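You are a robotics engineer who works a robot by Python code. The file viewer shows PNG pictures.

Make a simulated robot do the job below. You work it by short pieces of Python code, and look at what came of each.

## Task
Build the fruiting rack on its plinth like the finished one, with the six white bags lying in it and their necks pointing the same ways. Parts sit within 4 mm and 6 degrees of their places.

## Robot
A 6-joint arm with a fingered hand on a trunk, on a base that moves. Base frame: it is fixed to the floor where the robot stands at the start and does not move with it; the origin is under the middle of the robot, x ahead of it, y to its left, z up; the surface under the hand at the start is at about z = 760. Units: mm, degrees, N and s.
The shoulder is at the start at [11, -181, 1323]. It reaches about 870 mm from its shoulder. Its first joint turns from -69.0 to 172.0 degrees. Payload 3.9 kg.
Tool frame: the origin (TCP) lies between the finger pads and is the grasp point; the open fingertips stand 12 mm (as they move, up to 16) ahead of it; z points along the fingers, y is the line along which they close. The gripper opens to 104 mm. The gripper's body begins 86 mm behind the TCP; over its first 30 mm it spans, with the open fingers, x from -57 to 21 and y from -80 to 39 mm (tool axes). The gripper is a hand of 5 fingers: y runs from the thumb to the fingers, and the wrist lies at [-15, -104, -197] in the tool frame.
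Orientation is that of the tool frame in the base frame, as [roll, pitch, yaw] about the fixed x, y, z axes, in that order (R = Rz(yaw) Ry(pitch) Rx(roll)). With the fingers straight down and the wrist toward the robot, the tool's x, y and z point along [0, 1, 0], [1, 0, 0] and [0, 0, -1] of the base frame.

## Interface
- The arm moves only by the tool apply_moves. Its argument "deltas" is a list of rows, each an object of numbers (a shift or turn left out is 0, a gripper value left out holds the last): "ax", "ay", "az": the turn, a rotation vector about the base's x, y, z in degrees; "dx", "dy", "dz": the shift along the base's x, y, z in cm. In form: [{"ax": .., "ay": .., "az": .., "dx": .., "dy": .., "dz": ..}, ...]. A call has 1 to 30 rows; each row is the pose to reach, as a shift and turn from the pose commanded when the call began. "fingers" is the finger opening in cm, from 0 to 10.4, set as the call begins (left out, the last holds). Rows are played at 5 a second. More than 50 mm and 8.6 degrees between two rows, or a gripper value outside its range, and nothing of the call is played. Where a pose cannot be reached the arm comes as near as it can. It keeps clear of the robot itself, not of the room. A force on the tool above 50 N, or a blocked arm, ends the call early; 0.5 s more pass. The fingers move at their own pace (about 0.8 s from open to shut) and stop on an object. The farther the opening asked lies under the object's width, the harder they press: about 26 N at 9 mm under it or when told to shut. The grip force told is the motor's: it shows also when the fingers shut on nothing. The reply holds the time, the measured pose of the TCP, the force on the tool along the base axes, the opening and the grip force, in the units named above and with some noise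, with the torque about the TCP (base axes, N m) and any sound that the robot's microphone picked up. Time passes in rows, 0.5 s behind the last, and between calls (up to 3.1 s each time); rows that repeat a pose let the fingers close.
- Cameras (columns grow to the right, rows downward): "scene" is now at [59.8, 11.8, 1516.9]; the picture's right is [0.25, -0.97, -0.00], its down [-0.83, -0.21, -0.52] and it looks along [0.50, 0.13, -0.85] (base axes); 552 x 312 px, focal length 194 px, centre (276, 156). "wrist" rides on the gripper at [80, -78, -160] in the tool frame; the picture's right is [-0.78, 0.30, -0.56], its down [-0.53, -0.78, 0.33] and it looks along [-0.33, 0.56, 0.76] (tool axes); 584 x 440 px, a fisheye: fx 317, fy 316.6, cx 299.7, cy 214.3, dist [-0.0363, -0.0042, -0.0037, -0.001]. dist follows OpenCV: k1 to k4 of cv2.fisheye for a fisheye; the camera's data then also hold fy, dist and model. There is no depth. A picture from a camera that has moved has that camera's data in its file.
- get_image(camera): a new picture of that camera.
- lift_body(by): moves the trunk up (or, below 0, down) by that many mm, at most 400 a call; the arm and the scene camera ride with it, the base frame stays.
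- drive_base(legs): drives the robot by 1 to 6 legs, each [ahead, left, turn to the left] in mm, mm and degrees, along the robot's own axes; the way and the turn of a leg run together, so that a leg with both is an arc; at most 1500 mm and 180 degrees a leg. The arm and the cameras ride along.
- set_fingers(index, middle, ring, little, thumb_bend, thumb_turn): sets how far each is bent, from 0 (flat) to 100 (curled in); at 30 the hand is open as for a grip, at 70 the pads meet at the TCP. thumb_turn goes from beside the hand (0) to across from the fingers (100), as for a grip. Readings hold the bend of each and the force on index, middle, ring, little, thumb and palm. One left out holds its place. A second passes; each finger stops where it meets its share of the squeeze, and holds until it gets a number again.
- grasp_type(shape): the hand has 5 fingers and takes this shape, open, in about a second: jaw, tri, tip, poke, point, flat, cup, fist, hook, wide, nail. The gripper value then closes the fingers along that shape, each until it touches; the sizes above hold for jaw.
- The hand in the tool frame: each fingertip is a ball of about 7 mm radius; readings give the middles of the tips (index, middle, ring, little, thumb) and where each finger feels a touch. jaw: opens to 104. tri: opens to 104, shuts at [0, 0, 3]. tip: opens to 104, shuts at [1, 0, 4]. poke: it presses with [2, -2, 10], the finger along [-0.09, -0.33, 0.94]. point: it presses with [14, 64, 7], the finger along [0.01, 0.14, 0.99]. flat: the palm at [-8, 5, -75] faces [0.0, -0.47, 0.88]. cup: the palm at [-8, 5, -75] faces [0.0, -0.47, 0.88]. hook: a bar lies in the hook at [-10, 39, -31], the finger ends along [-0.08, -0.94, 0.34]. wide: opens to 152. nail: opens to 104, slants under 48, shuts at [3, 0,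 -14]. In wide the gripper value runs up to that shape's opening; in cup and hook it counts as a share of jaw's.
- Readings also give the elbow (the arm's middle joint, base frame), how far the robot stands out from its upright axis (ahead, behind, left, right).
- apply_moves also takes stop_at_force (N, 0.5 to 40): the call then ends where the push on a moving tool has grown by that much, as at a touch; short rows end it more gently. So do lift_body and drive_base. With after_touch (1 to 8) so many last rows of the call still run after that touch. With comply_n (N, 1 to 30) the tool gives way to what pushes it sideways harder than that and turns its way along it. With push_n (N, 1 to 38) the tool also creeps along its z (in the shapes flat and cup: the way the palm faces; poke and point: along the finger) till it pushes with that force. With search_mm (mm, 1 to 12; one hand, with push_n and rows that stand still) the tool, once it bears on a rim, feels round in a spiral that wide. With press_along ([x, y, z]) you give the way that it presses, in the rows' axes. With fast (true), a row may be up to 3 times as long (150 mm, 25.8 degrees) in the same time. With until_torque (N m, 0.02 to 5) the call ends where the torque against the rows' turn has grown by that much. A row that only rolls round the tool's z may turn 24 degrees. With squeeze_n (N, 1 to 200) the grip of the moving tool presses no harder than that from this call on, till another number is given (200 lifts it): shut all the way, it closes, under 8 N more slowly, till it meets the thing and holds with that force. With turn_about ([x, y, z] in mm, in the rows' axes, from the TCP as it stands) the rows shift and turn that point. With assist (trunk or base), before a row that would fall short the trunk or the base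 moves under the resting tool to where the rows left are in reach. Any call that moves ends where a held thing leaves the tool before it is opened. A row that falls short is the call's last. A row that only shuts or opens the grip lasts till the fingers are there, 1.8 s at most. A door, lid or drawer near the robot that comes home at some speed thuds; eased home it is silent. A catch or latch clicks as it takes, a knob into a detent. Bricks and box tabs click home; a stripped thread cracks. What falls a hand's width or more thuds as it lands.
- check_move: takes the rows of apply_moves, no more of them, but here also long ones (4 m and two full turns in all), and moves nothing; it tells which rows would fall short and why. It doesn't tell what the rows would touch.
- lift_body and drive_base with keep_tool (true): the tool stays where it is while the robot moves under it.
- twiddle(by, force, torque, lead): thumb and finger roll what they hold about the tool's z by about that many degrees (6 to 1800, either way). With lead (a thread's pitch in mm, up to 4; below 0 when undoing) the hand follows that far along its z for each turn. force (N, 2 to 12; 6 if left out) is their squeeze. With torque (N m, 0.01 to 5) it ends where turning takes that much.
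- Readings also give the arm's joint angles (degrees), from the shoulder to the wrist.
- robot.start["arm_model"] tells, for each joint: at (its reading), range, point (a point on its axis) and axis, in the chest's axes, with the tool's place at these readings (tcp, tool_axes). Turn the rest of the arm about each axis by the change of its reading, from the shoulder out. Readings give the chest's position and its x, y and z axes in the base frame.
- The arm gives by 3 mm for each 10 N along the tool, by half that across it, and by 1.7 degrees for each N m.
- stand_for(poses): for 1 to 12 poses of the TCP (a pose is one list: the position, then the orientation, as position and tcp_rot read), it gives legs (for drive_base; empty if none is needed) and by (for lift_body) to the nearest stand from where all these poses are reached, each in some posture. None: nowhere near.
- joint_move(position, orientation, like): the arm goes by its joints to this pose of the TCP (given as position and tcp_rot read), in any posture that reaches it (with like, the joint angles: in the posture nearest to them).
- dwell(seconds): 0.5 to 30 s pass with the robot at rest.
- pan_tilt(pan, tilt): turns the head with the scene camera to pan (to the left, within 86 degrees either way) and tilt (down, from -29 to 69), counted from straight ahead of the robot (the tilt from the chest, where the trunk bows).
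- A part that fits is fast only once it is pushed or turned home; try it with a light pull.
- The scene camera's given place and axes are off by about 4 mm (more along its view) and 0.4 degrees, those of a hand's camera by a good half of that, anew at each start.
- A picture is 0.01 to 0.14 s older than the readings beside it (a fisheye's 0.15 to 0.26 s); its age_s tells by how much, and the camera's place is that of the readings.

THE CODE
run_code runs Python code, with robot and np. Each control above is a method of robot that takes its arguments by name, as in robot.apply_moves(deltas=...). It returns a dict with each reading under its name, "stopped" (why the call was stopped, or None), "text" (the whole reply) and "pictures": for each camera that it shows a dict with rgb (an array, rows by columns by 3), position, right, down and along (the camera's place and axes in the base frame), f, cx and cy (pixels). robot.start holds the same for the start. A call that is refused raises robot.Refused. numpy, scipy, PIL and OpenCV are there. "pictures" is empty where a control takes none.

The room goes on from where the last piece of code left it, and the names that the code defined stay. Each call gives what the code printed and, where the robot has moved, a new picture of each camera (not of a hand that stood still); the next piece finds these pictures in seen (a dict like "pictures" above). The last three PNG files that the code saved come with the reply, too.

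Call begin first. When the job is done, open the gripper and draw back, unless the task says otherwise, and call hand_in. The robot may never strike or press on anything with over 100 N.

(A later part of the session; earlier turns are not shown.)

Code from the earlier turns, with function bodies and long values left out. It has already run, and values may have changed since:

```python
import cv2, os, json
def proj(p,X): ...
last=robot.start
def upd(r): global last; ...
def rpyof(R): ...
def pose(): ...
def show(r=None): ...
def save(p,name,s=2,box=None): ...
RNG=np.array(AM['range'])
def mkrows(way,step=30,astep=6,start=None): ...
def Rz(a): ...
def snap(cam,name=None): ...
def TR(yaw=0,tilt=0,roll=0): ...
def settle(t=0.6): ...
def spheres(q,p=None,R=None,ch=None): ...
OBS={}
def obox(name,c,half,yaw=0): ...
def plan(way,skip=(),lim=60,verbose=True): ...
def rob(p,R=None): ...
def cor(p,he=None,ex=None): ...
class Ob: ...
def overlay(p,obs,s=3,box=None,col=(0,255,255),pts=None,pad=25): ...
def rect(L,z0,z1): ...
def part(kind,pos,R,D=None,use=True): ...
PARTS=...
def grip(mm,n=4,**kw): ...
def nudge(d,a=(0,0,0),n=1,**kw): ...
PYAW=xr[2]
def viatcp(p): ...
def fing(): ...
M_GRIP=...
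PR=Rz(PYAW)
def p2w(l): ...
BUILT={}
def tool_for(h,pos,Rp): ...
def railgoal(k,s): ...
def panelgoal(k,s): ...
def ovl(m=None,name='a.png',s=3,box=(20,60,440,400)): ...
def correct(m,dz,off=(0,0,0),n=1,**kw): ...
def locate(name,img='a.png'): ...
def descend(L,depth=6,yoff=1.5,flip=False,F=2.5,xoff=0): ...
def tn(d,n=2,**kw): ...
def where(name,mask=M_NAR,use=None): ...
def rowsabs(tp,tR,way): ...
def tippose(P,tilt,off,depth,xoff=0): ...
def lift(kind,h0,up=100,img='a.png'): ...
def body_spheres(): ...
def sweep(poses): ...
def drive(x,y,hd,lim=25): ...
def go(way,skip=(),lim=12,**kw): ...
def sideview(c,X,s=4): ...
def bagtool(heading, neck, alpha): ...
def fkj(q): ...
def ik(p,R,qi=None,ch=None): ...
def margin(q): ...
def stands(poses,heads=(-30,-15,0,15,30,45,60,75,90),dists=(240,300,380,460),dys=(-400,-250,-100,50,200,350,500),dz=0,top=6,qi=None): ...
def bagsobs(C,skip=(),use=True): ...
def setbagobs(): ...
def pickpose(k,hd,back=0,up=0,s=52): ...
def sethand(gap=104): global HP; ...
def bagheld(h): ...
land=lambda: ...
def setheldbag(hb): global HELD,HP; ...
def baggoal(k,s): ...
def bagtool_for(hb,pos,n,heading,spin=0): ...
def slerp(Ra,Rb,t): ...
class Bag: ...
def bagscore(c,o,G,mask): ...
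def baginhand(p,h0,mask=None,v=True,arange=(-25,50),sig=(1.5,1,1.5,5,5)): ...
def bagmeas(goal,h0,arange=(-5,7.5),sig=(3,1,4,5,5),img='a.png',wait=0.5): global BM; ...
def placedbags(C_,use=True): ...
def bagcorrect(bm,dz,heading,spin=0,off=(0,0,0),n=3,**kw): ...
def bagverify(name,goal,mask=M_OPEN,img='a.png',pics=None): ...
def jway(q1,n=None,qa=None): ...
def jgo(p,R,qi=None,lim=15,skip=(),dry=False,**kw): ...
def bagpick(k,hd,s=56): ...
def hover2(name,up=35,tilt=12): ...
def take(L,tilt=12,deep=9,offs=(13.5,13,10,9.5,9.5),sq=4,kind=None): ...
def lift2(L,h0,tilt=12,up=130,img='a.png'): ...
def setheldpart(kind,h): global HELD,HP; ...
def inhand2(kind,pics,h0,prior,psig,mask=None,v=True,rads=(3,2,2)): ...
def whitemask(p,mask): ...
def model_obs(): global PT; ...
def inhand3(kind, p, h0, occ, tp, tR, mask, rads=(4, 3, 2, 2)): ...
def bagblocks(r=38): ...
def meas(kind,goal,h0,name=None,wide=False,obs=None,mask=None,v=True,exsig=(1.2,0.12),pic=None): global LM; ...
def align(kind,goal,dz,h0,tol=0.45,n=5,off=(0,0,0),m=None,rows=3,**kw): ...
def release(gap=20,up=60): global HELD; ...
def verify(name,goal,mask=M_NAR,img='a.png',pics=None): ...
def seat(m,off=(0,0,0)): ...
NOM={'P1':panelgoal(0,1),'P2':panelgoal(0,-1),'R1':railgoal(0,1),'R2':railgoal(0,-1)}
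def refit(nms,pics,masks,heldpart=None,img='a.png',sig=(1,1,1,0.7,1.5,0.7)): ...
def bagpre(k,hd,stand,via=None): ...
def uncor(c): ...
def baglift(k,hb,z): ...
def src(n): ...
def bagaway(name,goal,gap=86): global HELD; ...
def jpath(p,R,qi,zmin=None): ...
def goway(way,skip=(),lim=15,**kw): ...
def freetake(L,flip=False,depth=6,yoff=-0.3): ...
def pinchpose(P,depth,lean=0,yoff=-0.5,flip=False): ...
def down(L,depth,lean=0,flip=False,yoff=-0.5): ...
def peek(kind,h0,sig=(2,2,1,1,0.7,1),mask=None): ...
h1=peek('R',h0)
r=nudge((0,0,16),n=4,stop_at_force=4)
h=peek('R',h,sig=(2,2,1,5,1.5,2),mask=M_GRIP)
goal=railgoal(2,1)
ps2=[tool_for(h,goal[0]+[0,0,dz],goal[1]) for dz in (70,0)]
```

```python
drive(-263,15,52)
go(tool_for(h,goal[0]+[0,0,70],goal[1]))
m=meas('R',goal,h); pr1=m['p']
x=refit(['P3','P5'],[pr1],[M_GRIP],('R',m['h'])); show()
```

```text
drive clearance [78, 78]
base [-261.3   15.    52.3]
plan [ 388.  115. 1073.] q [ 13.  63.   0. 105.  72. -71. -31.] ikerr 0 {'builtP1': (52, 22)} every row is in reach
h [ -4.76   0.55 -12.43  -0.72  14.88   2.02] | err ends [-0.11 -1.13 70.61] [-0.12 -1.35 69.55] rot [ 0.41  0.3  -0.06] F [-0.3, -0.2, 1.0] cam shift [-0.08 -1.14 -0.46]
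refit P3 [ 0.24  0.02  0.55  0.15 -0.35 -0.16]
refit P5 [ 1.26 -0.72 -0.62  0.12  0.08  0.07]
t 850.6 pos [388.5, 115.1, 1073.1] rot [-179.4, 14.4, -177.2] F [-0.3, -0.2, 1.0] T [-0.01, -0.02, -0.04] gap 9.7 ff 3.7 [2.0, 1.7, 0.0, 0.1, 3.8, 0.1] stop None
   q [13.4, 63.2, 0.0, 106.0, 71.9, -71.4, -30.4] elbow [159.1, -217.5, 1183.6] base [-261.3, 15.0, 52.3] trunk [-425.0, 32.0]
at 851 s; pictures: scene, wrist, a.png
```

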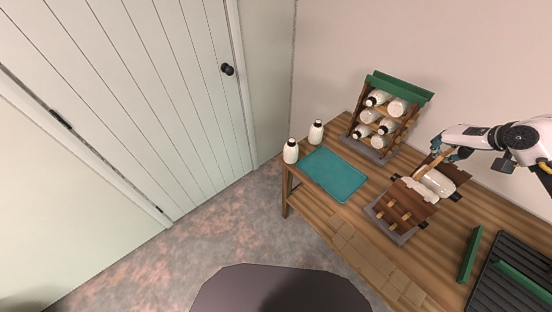

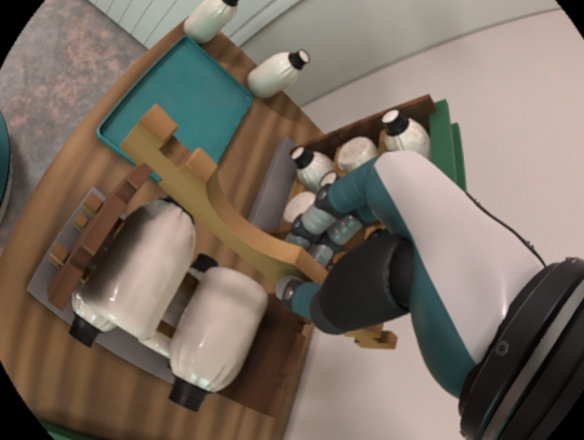

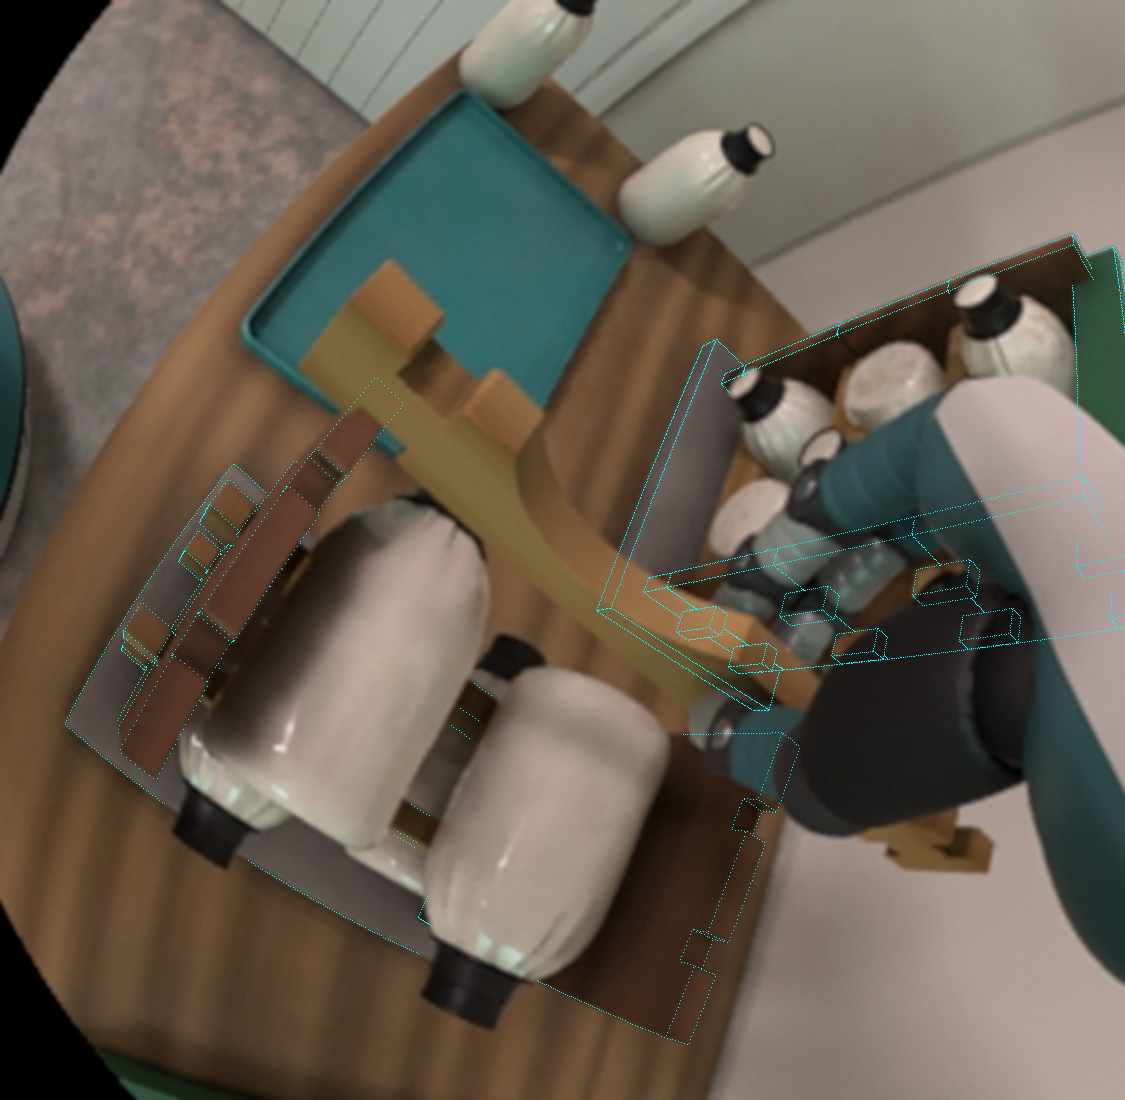

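```python
OFF2=(0.8,0.0,0)
correct(m,22,OFF2,n=4,stop_at_force=3); m=align('R',goal,21,m['h'],tol=0.8,n=3,off=OFF2); ovl(); print(fing())
```

```text
h [ -4.71   0.6  -12.42  -0.78  14.84   2.04] | err ends [ 1.6   0.85 20.69] [ 1.6   0.57 20.53] rot [ 0.15  0.05 -0.08] F [-0.8, -0.4, -0.6] cam shift [-0.52 -1.85 -0.71]
h [ -4.73   0.58 -12.44  -0.77  14.86   2.02] | err ends [ 0.13 -0.24 22.03] [ 0.13 -0.38 21.87] rot [ 0.14  0.05 -0.04] F [0.3, -0.2, -0.1] cam shift [ 0.5  -1.67 -0.39]
{'gap': 9.7, 'ff': 3.8, 'f': [2.0, 1.7, 0.0, 0.0, 3.8, 0.0], 'F': [0.3, -0.2, -0.1], 'T': [0.0, 0.04, -0.01], 'tips': [[7.2, 12.6, 2.6], [-11.0, 11.1, 3.0], [-24.5, -7.2, -55.2], [-35.5, -8.3, -61.8], [-1.1, -11.6, 2.9]]}
at 855 s; pictures: scene, wrist, a.png
```

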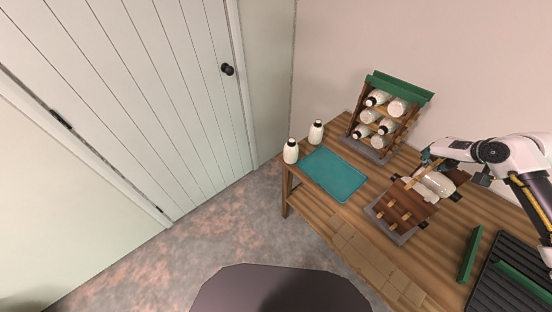

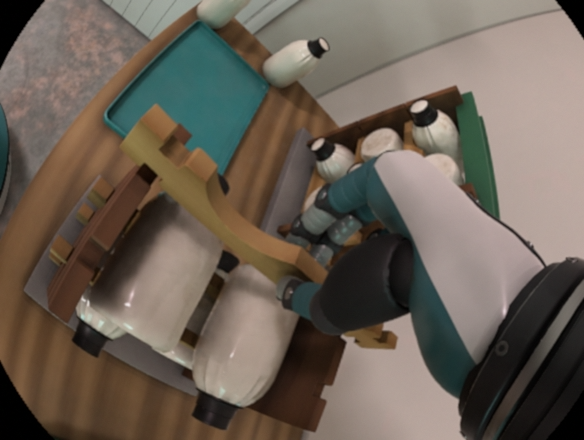

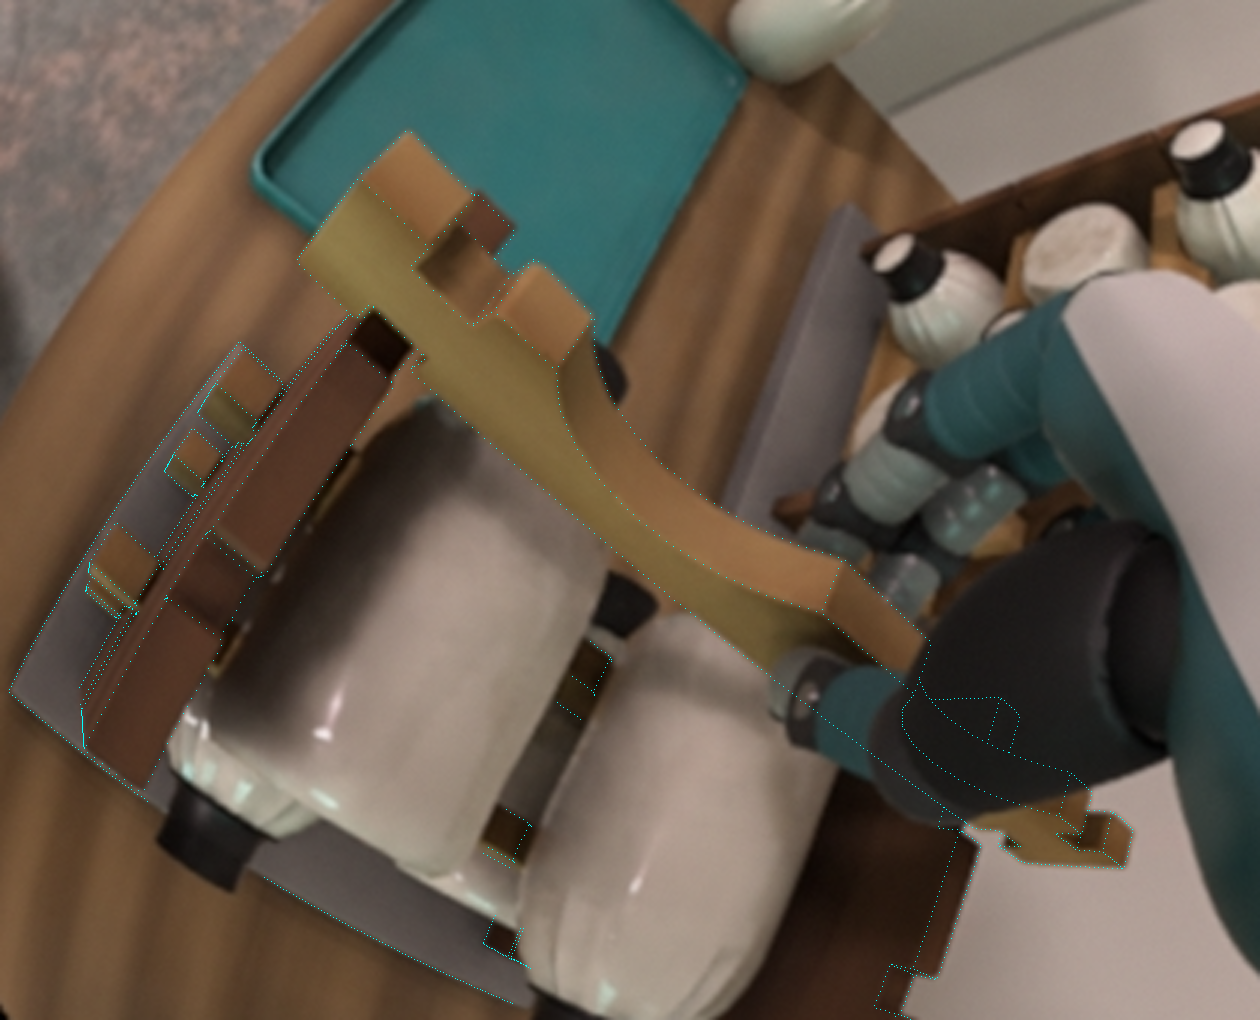

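```python
m=seat(m,OFF2); ovl()
```

```text
drop: free []
h [ -4.7    0.36 -12.41  -1.67  14.79   2.41] | err ends [ 1.34 -0.39 10.08] [ 1.33  0.22 11.38] rot [ 0.85 -0.37  0.18] F [1.0, -0.5, -0.5] cam shift [ 0.7  -0.95 -1.59]
drop: stopped in row 6: the force on the tool  []
h [ -4.7    0.21 -12.6   -1.74  14.39   2.03] | err ends [ 1.    0.04 -0.05] [1.   0.18 0.53] rot [ 0.06 -0.16  0.04] F [0.0, -1.0, 0.7] cam shift [ 0.26 -1.47 -0.84]
{'gap': 9.7, 'ff': 3.4, 'f': [2.0, 1.8, 0.0, 0.1, 3.8, 0.1], 'F': [0.0, -1.0, 0.7], 'T': [0.0, 0.02, -0.02], 'tips': [[7.2, 12.6, 2.6], [-10.2, 11.5, 1.9], [-24.5, -7.2, -55.2], [-35.5, -8.3, -61.8], [-1.3, -12.3, 3.0]]}
at 859 s; pictures: scene, wrist, a.png
```

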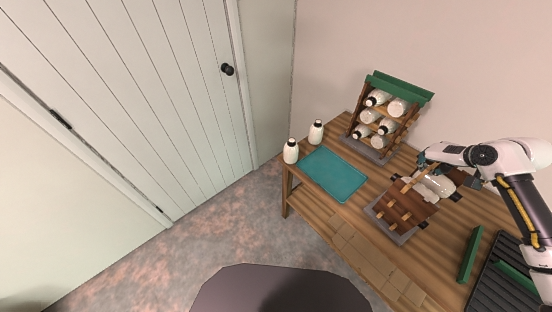

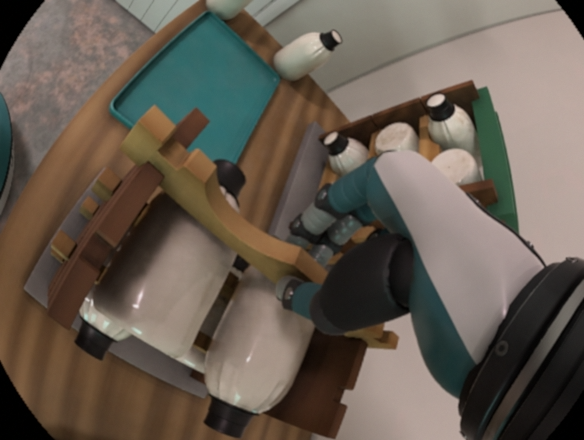

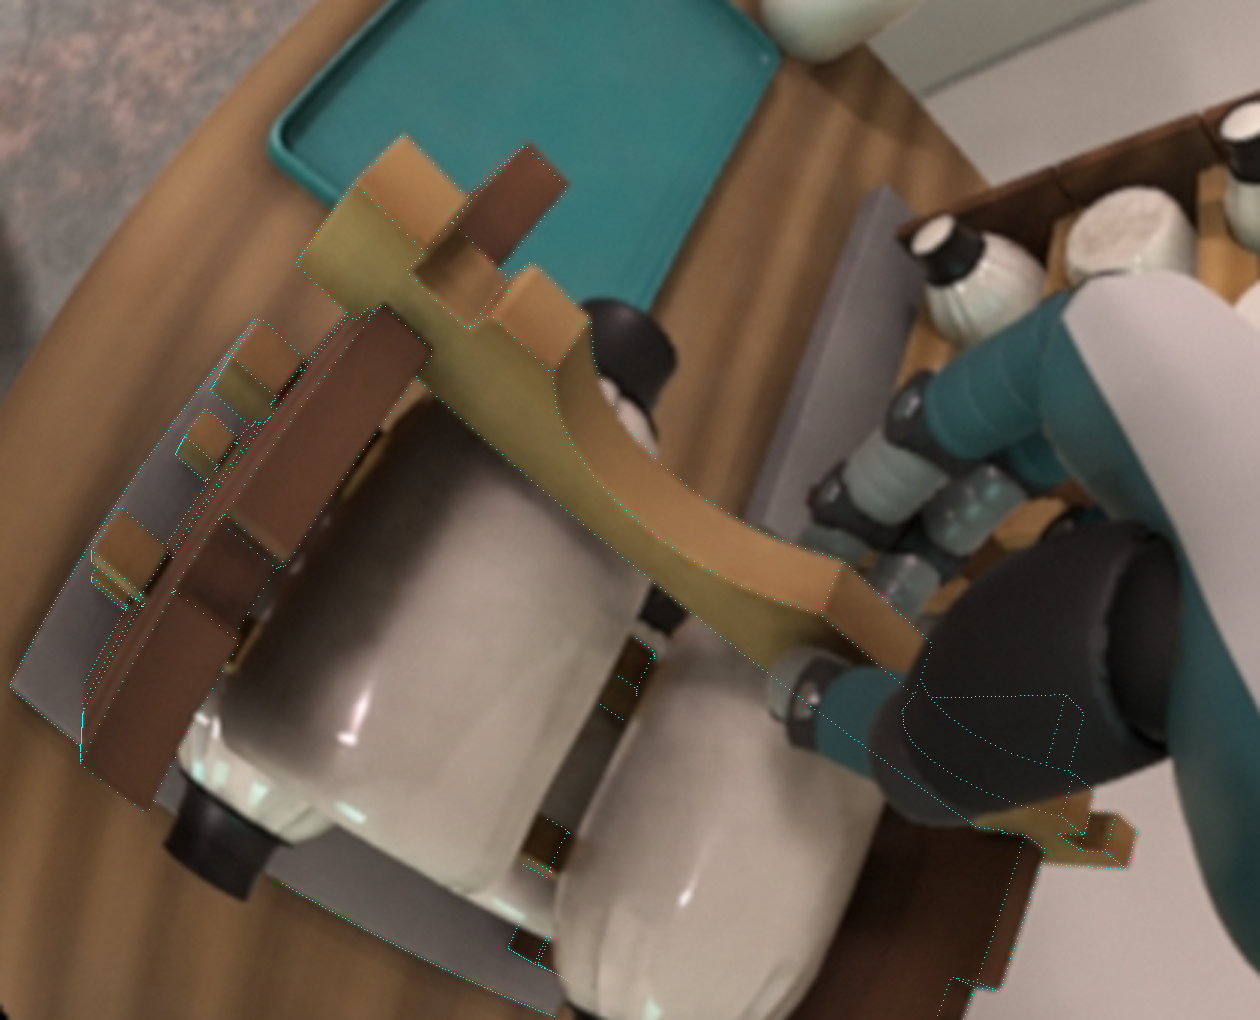

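```python
release(22,70); NOM['R5']=goal; BUILT['R5']=goal; x=verify('R5',goal)
BUILT['R5']=(goal[0]+PR@[0.9,0,0],goal[1])
obox('builtR2',p2w([0,0,217]),[122,34,17],PYAW)
P=np.array(PARTS['R6']); print(P)
for lean in (0,):
    ps=[pinchpose(P,d,lean) for d in (-40,13,-140)]; print(rpyof(ps[0][1]))
    res=stands(ps,heads=(-90,-75,-60,-45,-30,-15,0),dists=(240,300,380,460),dys=(200,300,400,500,600,700),top=8)
```

```text
{'gap': 21.3, 'ff': 0.1, 'f': [0.0, 0.0, 0.1, 0.1, 0.0, 0.0], 'F': [0.0, 0.4, -0.4], 'T': [0.0, 0.05, -0.07], 'tips': [[9.5, 17.5, 4.5], [-8.8, 18.0, 4.0], [-24.5, -7.2, -55.2], [-35.5, -8.3, -61.8], [-0.1, -18.9, 2.4]]}
verify R5 [ 0.83 -0.4   0.48  0.52 -0.32  0.07]
[ 478.31 -537.    795.15   21.56]
[180.     0.    21.56]
  18 (-34, -37, 0) [[27, 20, 56, -16, -66, 67], [30, 18, 40, -21, -54, 72], [27, 23, 73, -11, -83, 60]]
  14 (-21, -137, 0) [[20, 10, 70, -25, -75, 70], [21, 9, 58, -28, -66, 75], [22, 11, 85, -22, -91, 62]]
  10 (-81, -137, 0) [[33, 8, 49, -28, -68, 72], [37, 7, 32, -33, -57, 80], [34, 9, 67, -25, -85, 63]]
  2 (-68, -237, 0) [[28, -2, 59, -38, -75, 76], [29, -2, 45, -40, -66, 83], [30, -3, 74, -37, -90, 65]]
  1 (-7, -237, 0) [[16, -3, 76, -38, -80, 72], [16, -3, 66, -39, -71, 78], [20, -4, 90, -38, -94, 61]]
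  -1 (-21, -137, -15) [[32, -5, 53, -38, -66, 66], [34, -5, 38, -41, -56, 74], [33, -6, 69, -36, -81, 55]]
  -11 (-54, -337, 0) [[25, -14, 60, -49, -78, 81], [27, -12, 47, -50, -70, 89], [28, -16, 75, -50, -91, 68]]
  -13 (-68, -237, -15) [[38, -15, 38, -49, -65, 78], [46, -13, 13, -54, -54, 93], [38, -18, 57, -47, -80, 64]]
at 864 s; pictures: scene, wrist, a.png
```

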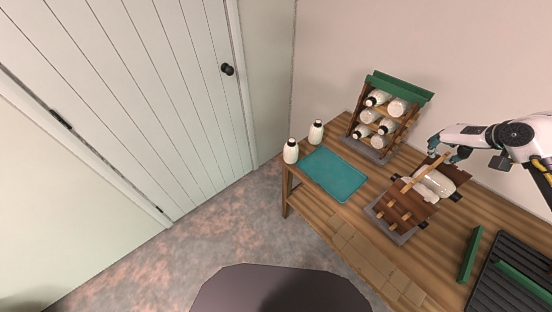

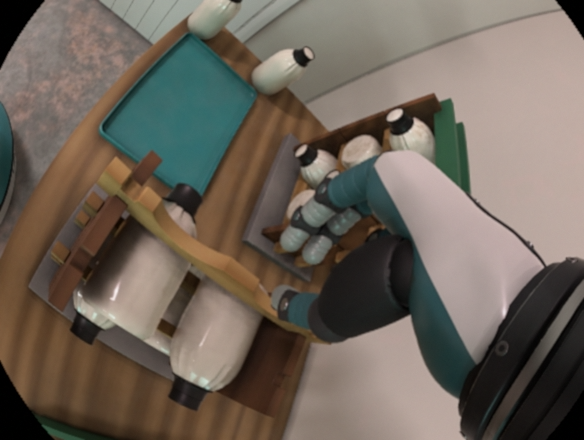

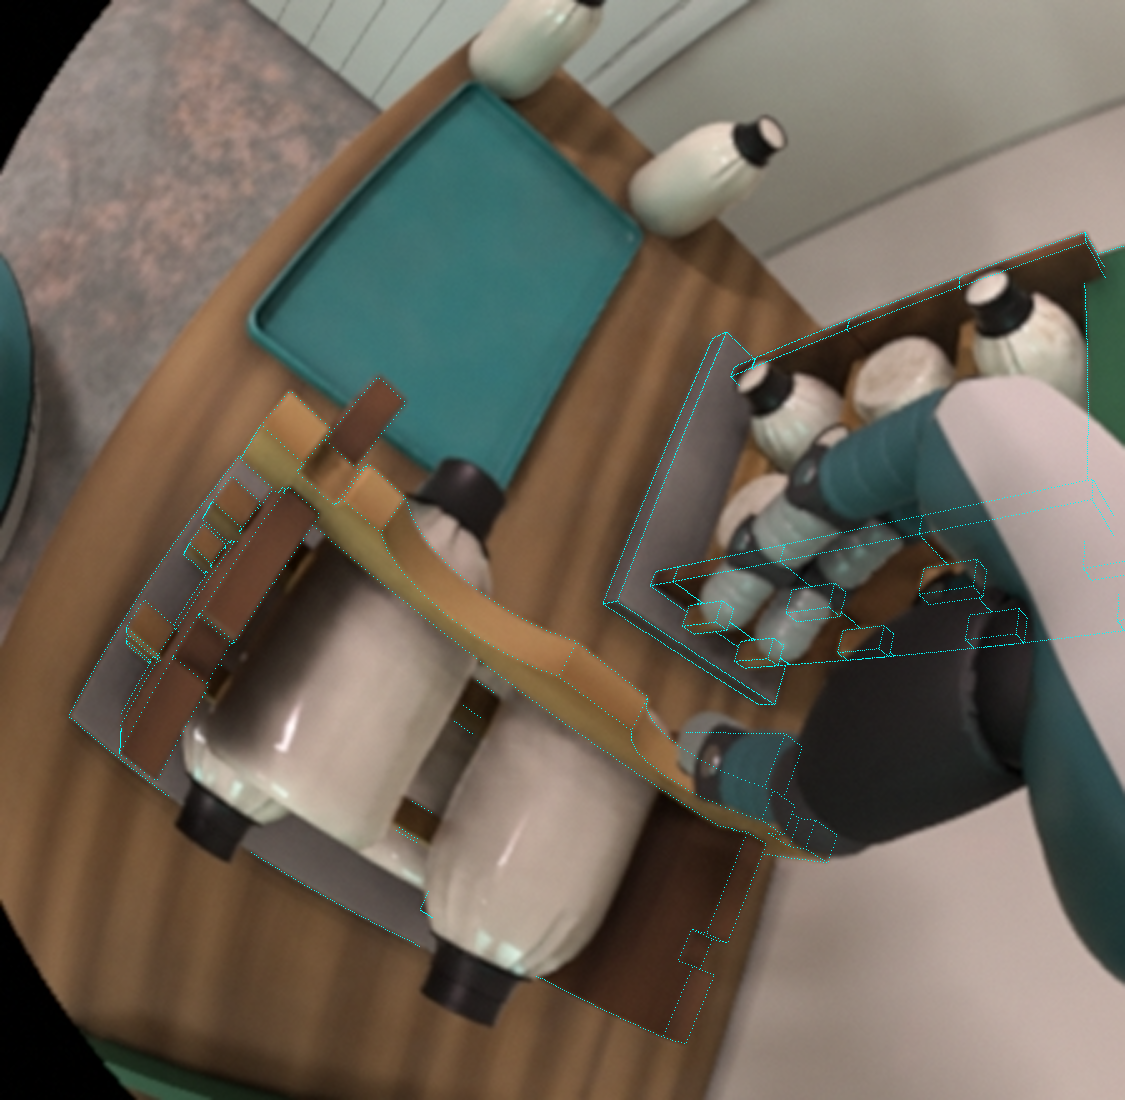

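```python
print(RNG); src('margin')
for lean in (0,10):
    ps=[pinchpose(P,d,lean) for d in (-40,13)]; ps.append((ps[0][0]+[-30,80,80],ps[0][1]))
    res=stands(ps,heads=(-30,-20,-10,0,10,20,30),dists=(240,280,340),dys=(400,500,600,700,800,900),top=6,qi=[27,20,0,56,-16,-66,67])
```

```text
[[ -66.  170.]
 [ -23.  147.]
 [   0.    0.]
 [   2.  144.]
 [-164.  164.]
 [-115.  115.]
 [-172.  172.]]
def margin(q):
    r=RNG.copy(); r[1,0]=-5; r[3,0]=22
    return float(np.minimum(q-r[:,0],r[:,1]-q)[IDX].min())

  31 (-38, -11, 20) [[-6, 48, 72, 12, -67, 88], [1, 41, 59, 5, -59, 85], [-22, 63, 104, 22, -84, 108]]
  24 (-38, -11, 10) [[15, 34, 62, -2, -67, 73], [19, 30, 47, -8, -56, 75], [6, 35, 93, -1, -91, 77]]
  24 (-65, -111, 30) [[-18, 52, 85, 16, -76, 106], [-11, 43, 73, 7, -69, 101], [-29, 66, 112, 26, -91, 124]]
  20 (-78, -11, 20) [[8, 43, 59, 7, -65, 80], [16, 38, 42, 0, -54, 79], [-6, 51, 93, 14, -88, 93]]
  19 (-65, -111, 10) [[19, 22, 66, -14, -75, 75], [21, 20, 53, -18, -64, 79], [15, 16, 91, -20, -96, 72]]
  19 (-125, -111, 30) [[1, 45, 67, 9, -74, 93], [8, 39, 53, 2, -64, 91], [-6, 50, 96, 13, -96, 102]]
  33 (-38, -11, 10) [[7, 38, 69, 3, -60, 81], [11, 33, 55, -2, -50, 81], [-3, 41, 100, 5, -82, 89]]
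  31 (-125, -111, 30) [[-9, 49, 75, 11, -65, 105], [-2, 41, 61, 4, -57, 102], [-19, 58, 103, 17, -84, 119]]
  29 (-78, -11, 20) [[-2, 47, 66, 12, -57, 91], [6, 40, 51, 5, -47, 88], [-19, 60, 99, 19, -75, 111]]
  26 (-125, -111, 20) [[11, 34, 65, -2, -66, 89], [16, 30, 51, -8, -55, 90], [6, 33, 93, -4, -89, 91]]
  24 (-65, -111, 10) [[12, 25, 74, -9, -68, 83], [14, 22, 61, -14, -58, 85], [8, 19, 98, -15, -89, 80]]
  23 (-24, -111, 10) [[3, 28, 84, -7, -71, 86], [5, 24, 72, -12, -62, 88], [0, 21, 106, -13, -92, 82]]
at 864 s; pictures: none, as the robot has not moved
```

```python
go(rob((470,-380,1110),TR(10,5))); grip(24,3,squeeze_n=4); sethand(24)
drive(-40,-20,16); show()
ps=[pinchpose(P,d,0) for d in (-40,13)]
via=(ps[0][0]+[-40,90,110],ps[0][1])
way=jpath(*via,[10,35,0,93,0,-91,77],950)
plan(way+[ps[0]],skip=('table',),lim=100); print(len(mkrows(way,30,6)))
```

```text
plan [ 327.  154. 1110.] q [ 11.  61.   0. 120.  57. -74.  18.] ikerr 0 {'builtR2': (53, 4)} every row is in reach
drive clearance [82, 82]
base [-41.5 -19.7  15.9]
t 870.1 pos [516.4, -255.0, 1109.6] rot [175.1, 0.2, 116.5] F [0.1, -0.7, 0.2] T [0.0, -0.02, 0.0] gap 23.6 ff 0.1 [0.1, 0.1, 0.0, 0.1, 0.0, 0.0] stop None
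   q [12.2, 60.0, 0.0, 121.0, 56.4, -75.7, 17.6] elbow [161.4, -450.7, 1167.7] base [-41.5, -19.7, 15.9] trunk [-425.0, 32.0]
q1 [ -9.  52.   0. 107.  14. -96.  95.] [[511.0, -280.0, 1079.0], [493.0, -343.0, 1015.0], [460.0, -412.0, 964.0]]
plan [ 478. -537.  835.] q [  4.  42.   0.  70.   5. -69.  82.] ikerr 0 {'shelf': (30, 13)} every row is in reach
18
at 870 s; pictures: scene, wrist
```

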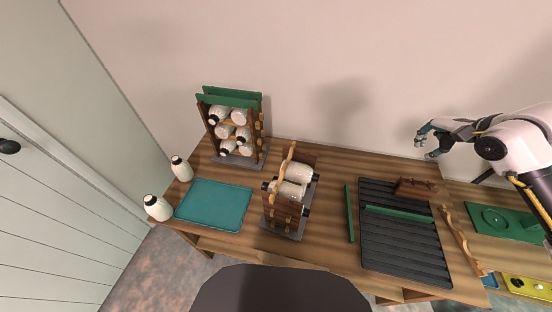

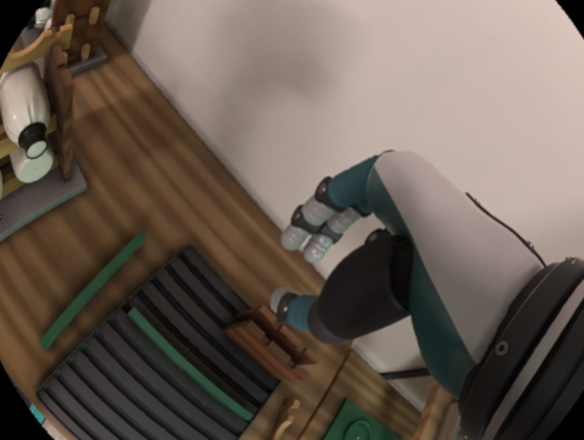

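```python
goway(way,skip=('table',)); settle(); show()
pw=snap('wrist'); pscn=snap('scene')
c,hf,yw=OBS['shelf']
sh=Ob(rect(2*hf[0],-hf[2],hf[2]),2*hf[1],c,Rz(yw))
obs_=[sh,part('R6',P[:3],Rz(P[3]))]
save(overlay(cor(viatcp(pw)),obs_,2,(0,0,584,440)),'a.png',1)
save(overlay(cor(pscn),obs_,4,(300,60,552,312)),'b.png',1)
```

```text
plan [ 438. -447.  950.] q [ -9.  53.   0. 108.  15. -97.  96.] ikerr 0 {} every row is in reach
t 874.8 pos [438.1, -446.4, 952.1] rot [-179.8, 0.1, 21.7] F [-1.2, -0.8, 0.4] T [-0.02, -0.03, 0.05] gap 23.6 ff 0.0 [0.0, 0.1, 0.0, 0.0, 0.1, 0.1] stop None
   q [-9.3, 52.7, 0.0, 109.2, 14.9, -97.8, 96.2] elbow [91.5, -447.7, 1119.7] base [-41.4, -19.7, 15.9] trunk [-425.0, 32.0]
at 875 s; pictures: scene, wrist, a.png, b.png
```

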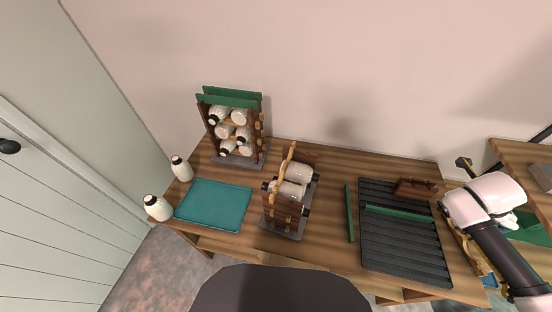

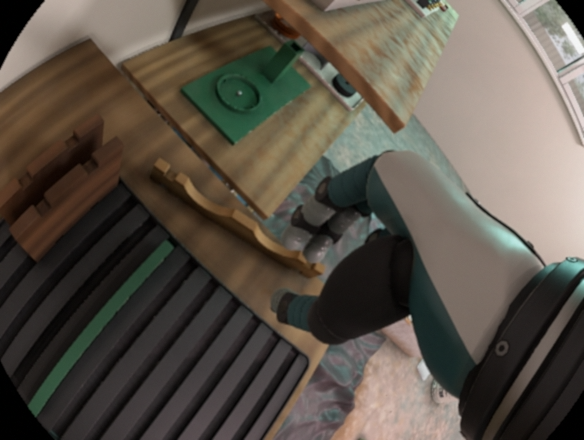

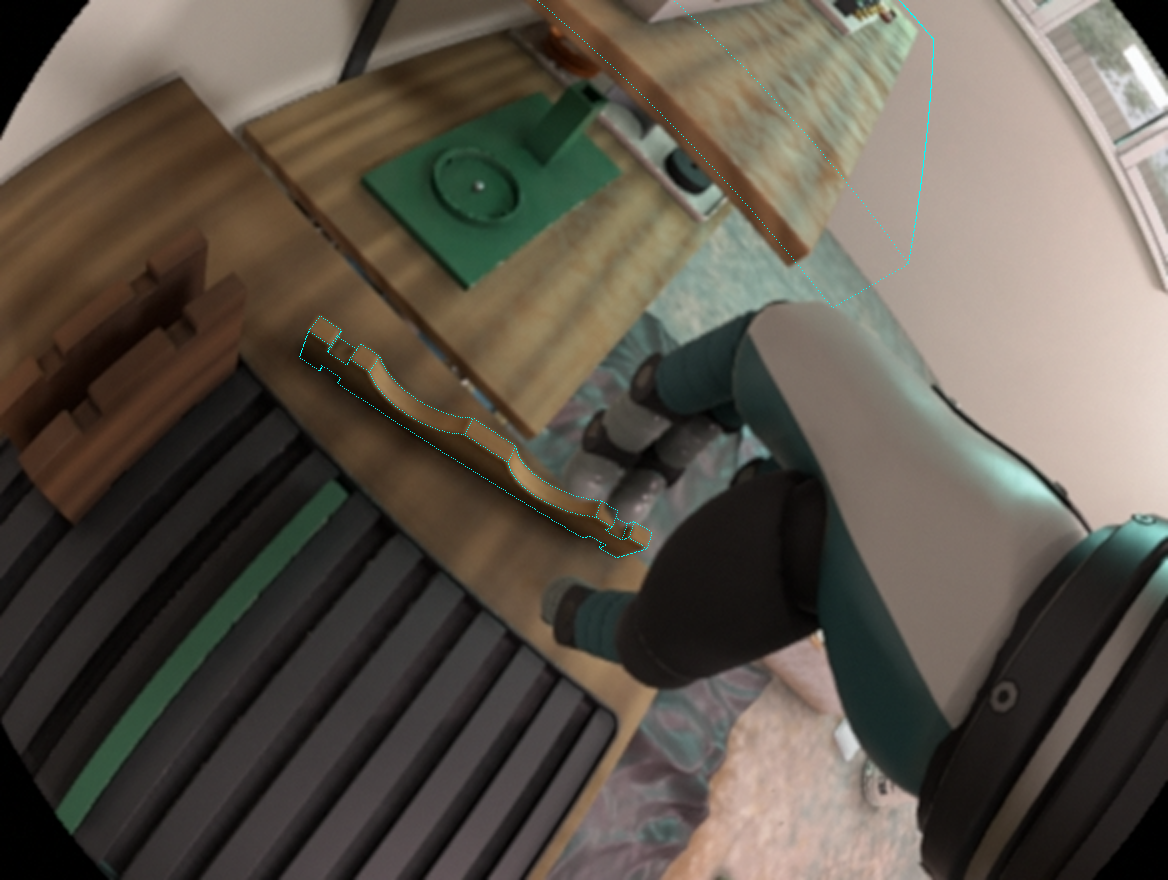

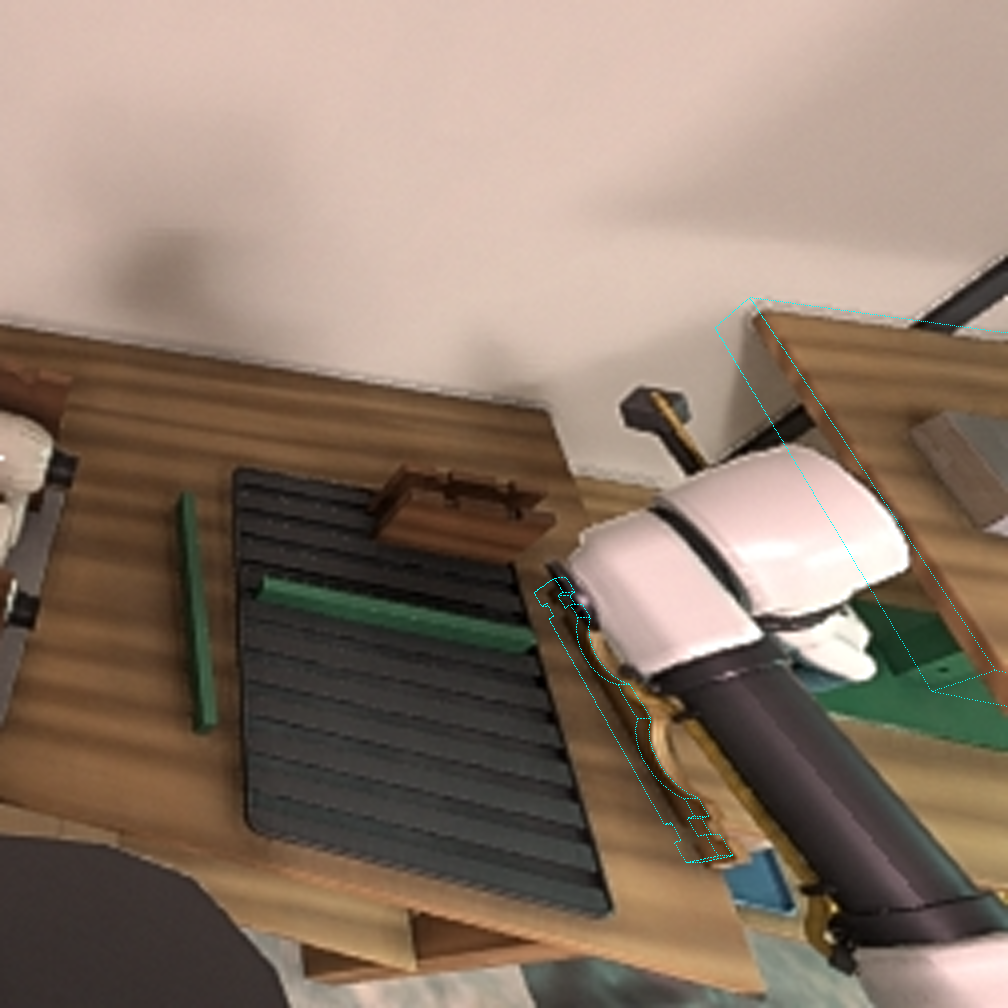

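```python
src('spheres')
def drawS(pic,S,sc=4,box=(300,60,552,312)):
    c=cor(pic); im=cv2.resize(pic['rgb'][box[1]:box[3],box[0]:box[2]],None,fx=sc,fy=sc,interpolation=cv2.INTER_CUBIC).copy()
    uv=proj(c,S[:,:3]); z=(S[:,:3]-c['position'])@np.array(c['along'])
    for (u,v),d,r in zip(uv,z,S[:,3]):
        if d>50: cv2.circle(im,(int((u-box[0]+.5)*sc),int((v-box[1]+.5)*sc)),int(r*194/d*sc),(0,255,0),1)
    return im
p,R=pose(); S=spheres(np.array(last['joint angles']),p,R); print(np.round(S[19:]))
save(drawS(pscn,S),'a.png',1)
qq,_=ik(*ps[1]); print(np.round(spheres(qq,*ps[1])[13:]))
```

```text
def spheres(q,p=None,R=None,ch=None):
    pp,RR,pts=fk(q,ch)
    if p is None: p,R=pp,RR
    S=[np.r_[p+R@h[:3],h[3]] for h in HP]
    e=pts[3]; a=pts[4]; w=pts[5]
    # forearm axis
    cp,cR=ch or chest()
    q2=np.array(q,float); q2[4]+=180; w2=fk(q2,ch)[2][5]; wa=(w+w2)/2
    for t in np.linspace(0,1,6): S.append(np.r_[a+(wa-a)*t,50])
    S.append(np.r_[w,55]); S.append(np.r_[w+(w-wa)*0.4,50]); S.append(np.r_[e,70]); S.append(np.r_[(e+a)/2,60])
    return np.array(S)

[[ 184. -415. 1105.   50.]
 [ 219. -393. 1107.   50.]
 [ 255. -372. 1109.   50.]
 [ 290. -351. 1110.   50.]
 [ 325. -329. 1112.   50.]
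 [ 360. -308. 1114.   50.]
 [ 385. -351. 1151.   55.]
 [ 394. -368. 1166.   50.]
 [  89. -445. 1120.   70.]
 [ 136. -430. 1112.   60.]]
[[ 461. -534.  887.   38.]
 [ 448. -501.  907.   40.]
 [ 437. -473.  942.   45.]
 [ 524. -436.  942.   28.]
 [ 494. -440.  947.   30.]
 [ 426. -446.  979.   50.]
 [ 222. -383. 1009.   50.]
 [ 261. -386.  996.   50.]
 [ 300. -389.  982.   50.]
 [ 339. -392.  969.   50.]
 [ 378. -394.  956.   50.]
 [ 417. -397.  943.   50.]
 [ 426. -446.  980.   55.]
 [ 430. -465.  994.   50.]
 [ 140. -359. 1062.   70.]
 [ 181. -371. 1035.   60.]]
at 875 s; pictures: a.png
```

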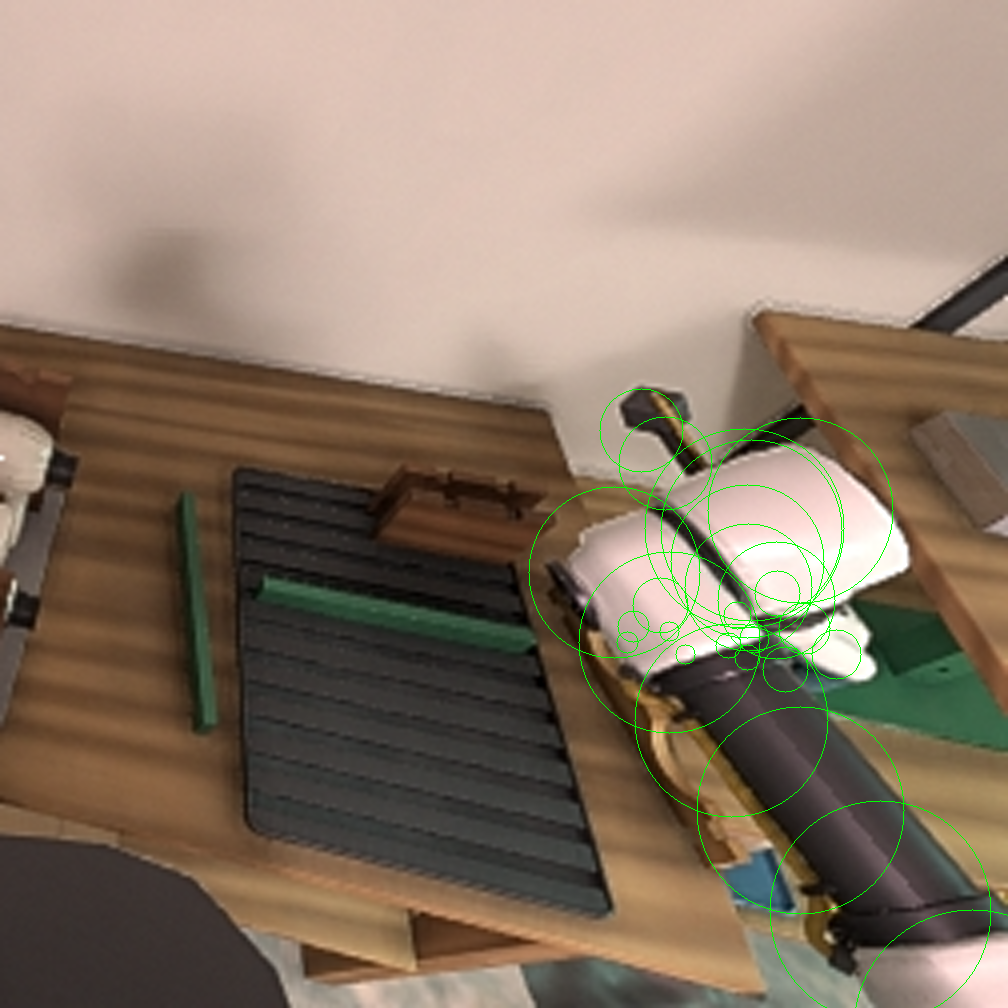

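```python
go([(ps[0][0]+[-10,25,15],ps[0][1]),ps[0]],skip=('table',),lim=15); L=locate('R6'); show()
```

```text
plan [ 478. -537.  835.] q [  4.  42.   0.  70.   5. -69.  82.] ikerr 0 {'shelf': (30, 13)} every row is in reach
locate R6 [ 0.41  0.31 -0.03  0.05] tool [ 479.08 -538.9   834.43] read [ 478.6 -539.5  834.6]
t 877.8 pos [478.6, -539.5, 834.6] rot [-179.9, 0.1, 21.7] F [-0.4, 0.9, -0.4] T [-0.05, 0.01, 0.03] gap 23.6 ff 0.0 [0.0, 0.0, 0.1, 0.0, 0.0, 0.0] stop None
   q [3.2, 41.8, 0.0, 70.9, 5.2, -70.1, 81.9] elbow [124.2, -389.9, 1080.6] base [-41.4, -19.7, 15.9] trunk [-425.0, 32.0]
at 878 s; pictures: scene, wrist, a.png
```

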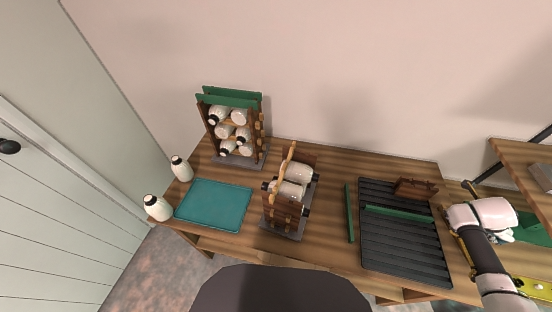

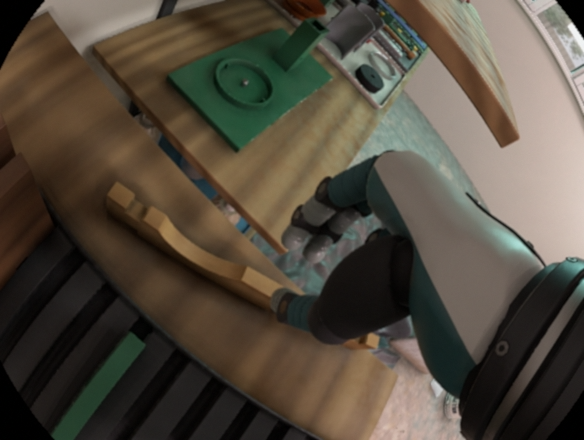

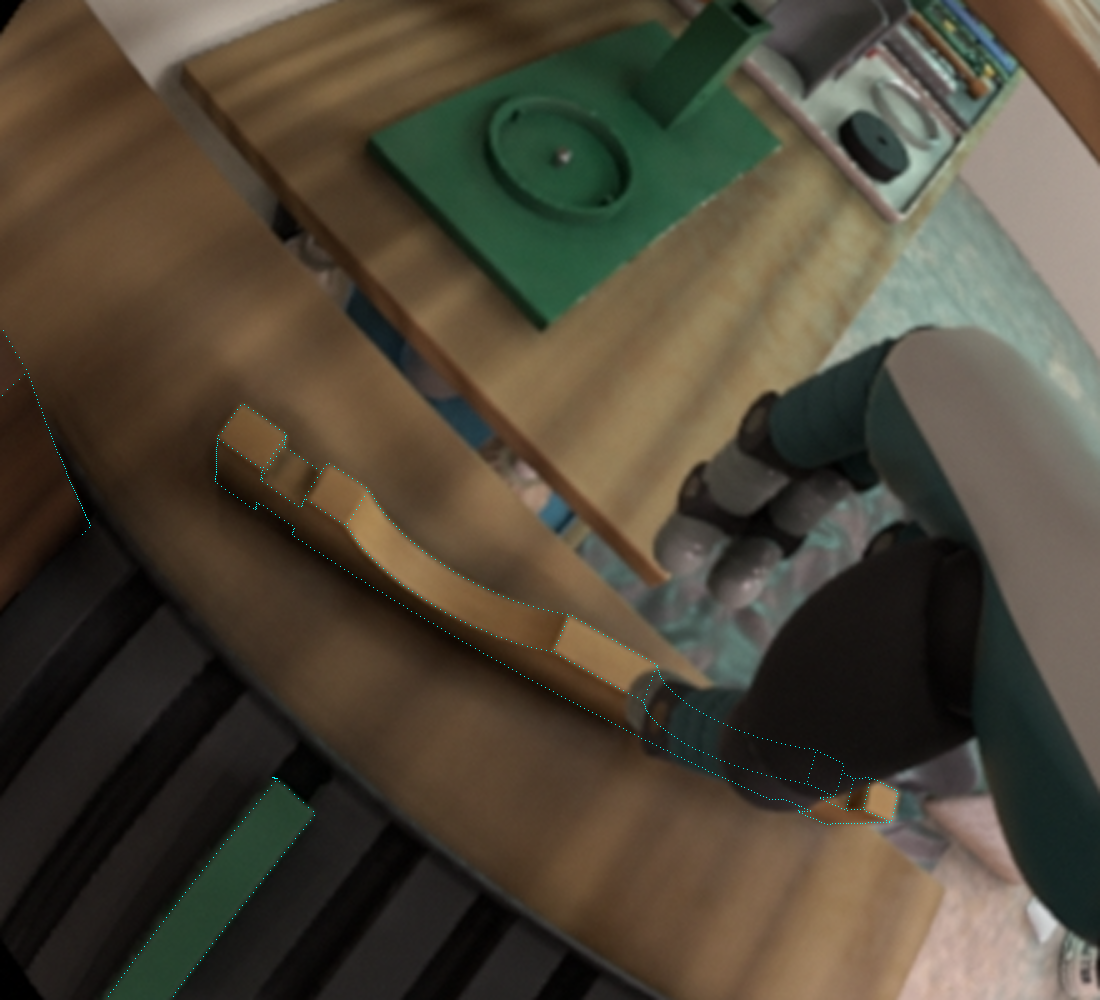

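```python
h0=down(L,13,0,yoff=0); h1=peek('R',h0)
```

```text
down None [479.8, -536.2, 782.4] [ 478.72 -536.68  782.12] {'gap': 23.6, 'ff': 0.0, 'f': [0.0, 0.0, 0.0, 0.1, 0.1, 0.1], 'F': [-0.5, 0.2, 1.0], 'T': [-0.01, -0.02, -0.05], 'tips': [[9.3, 18.9, 3.9], [-8.8, 19.0, 4.3], [-24.5, -7.2, -55.2], [-35.5, -8.3, -61.8], [-0.2, -20.3, 3.3]]}
peek [ -0.87   0.07 -12.54  -0.16  -0.5    0.06] expected [  0.   0. -13.   0.   0.  -0.]
at 881 s; pictures: scene, wrist, a.png
```

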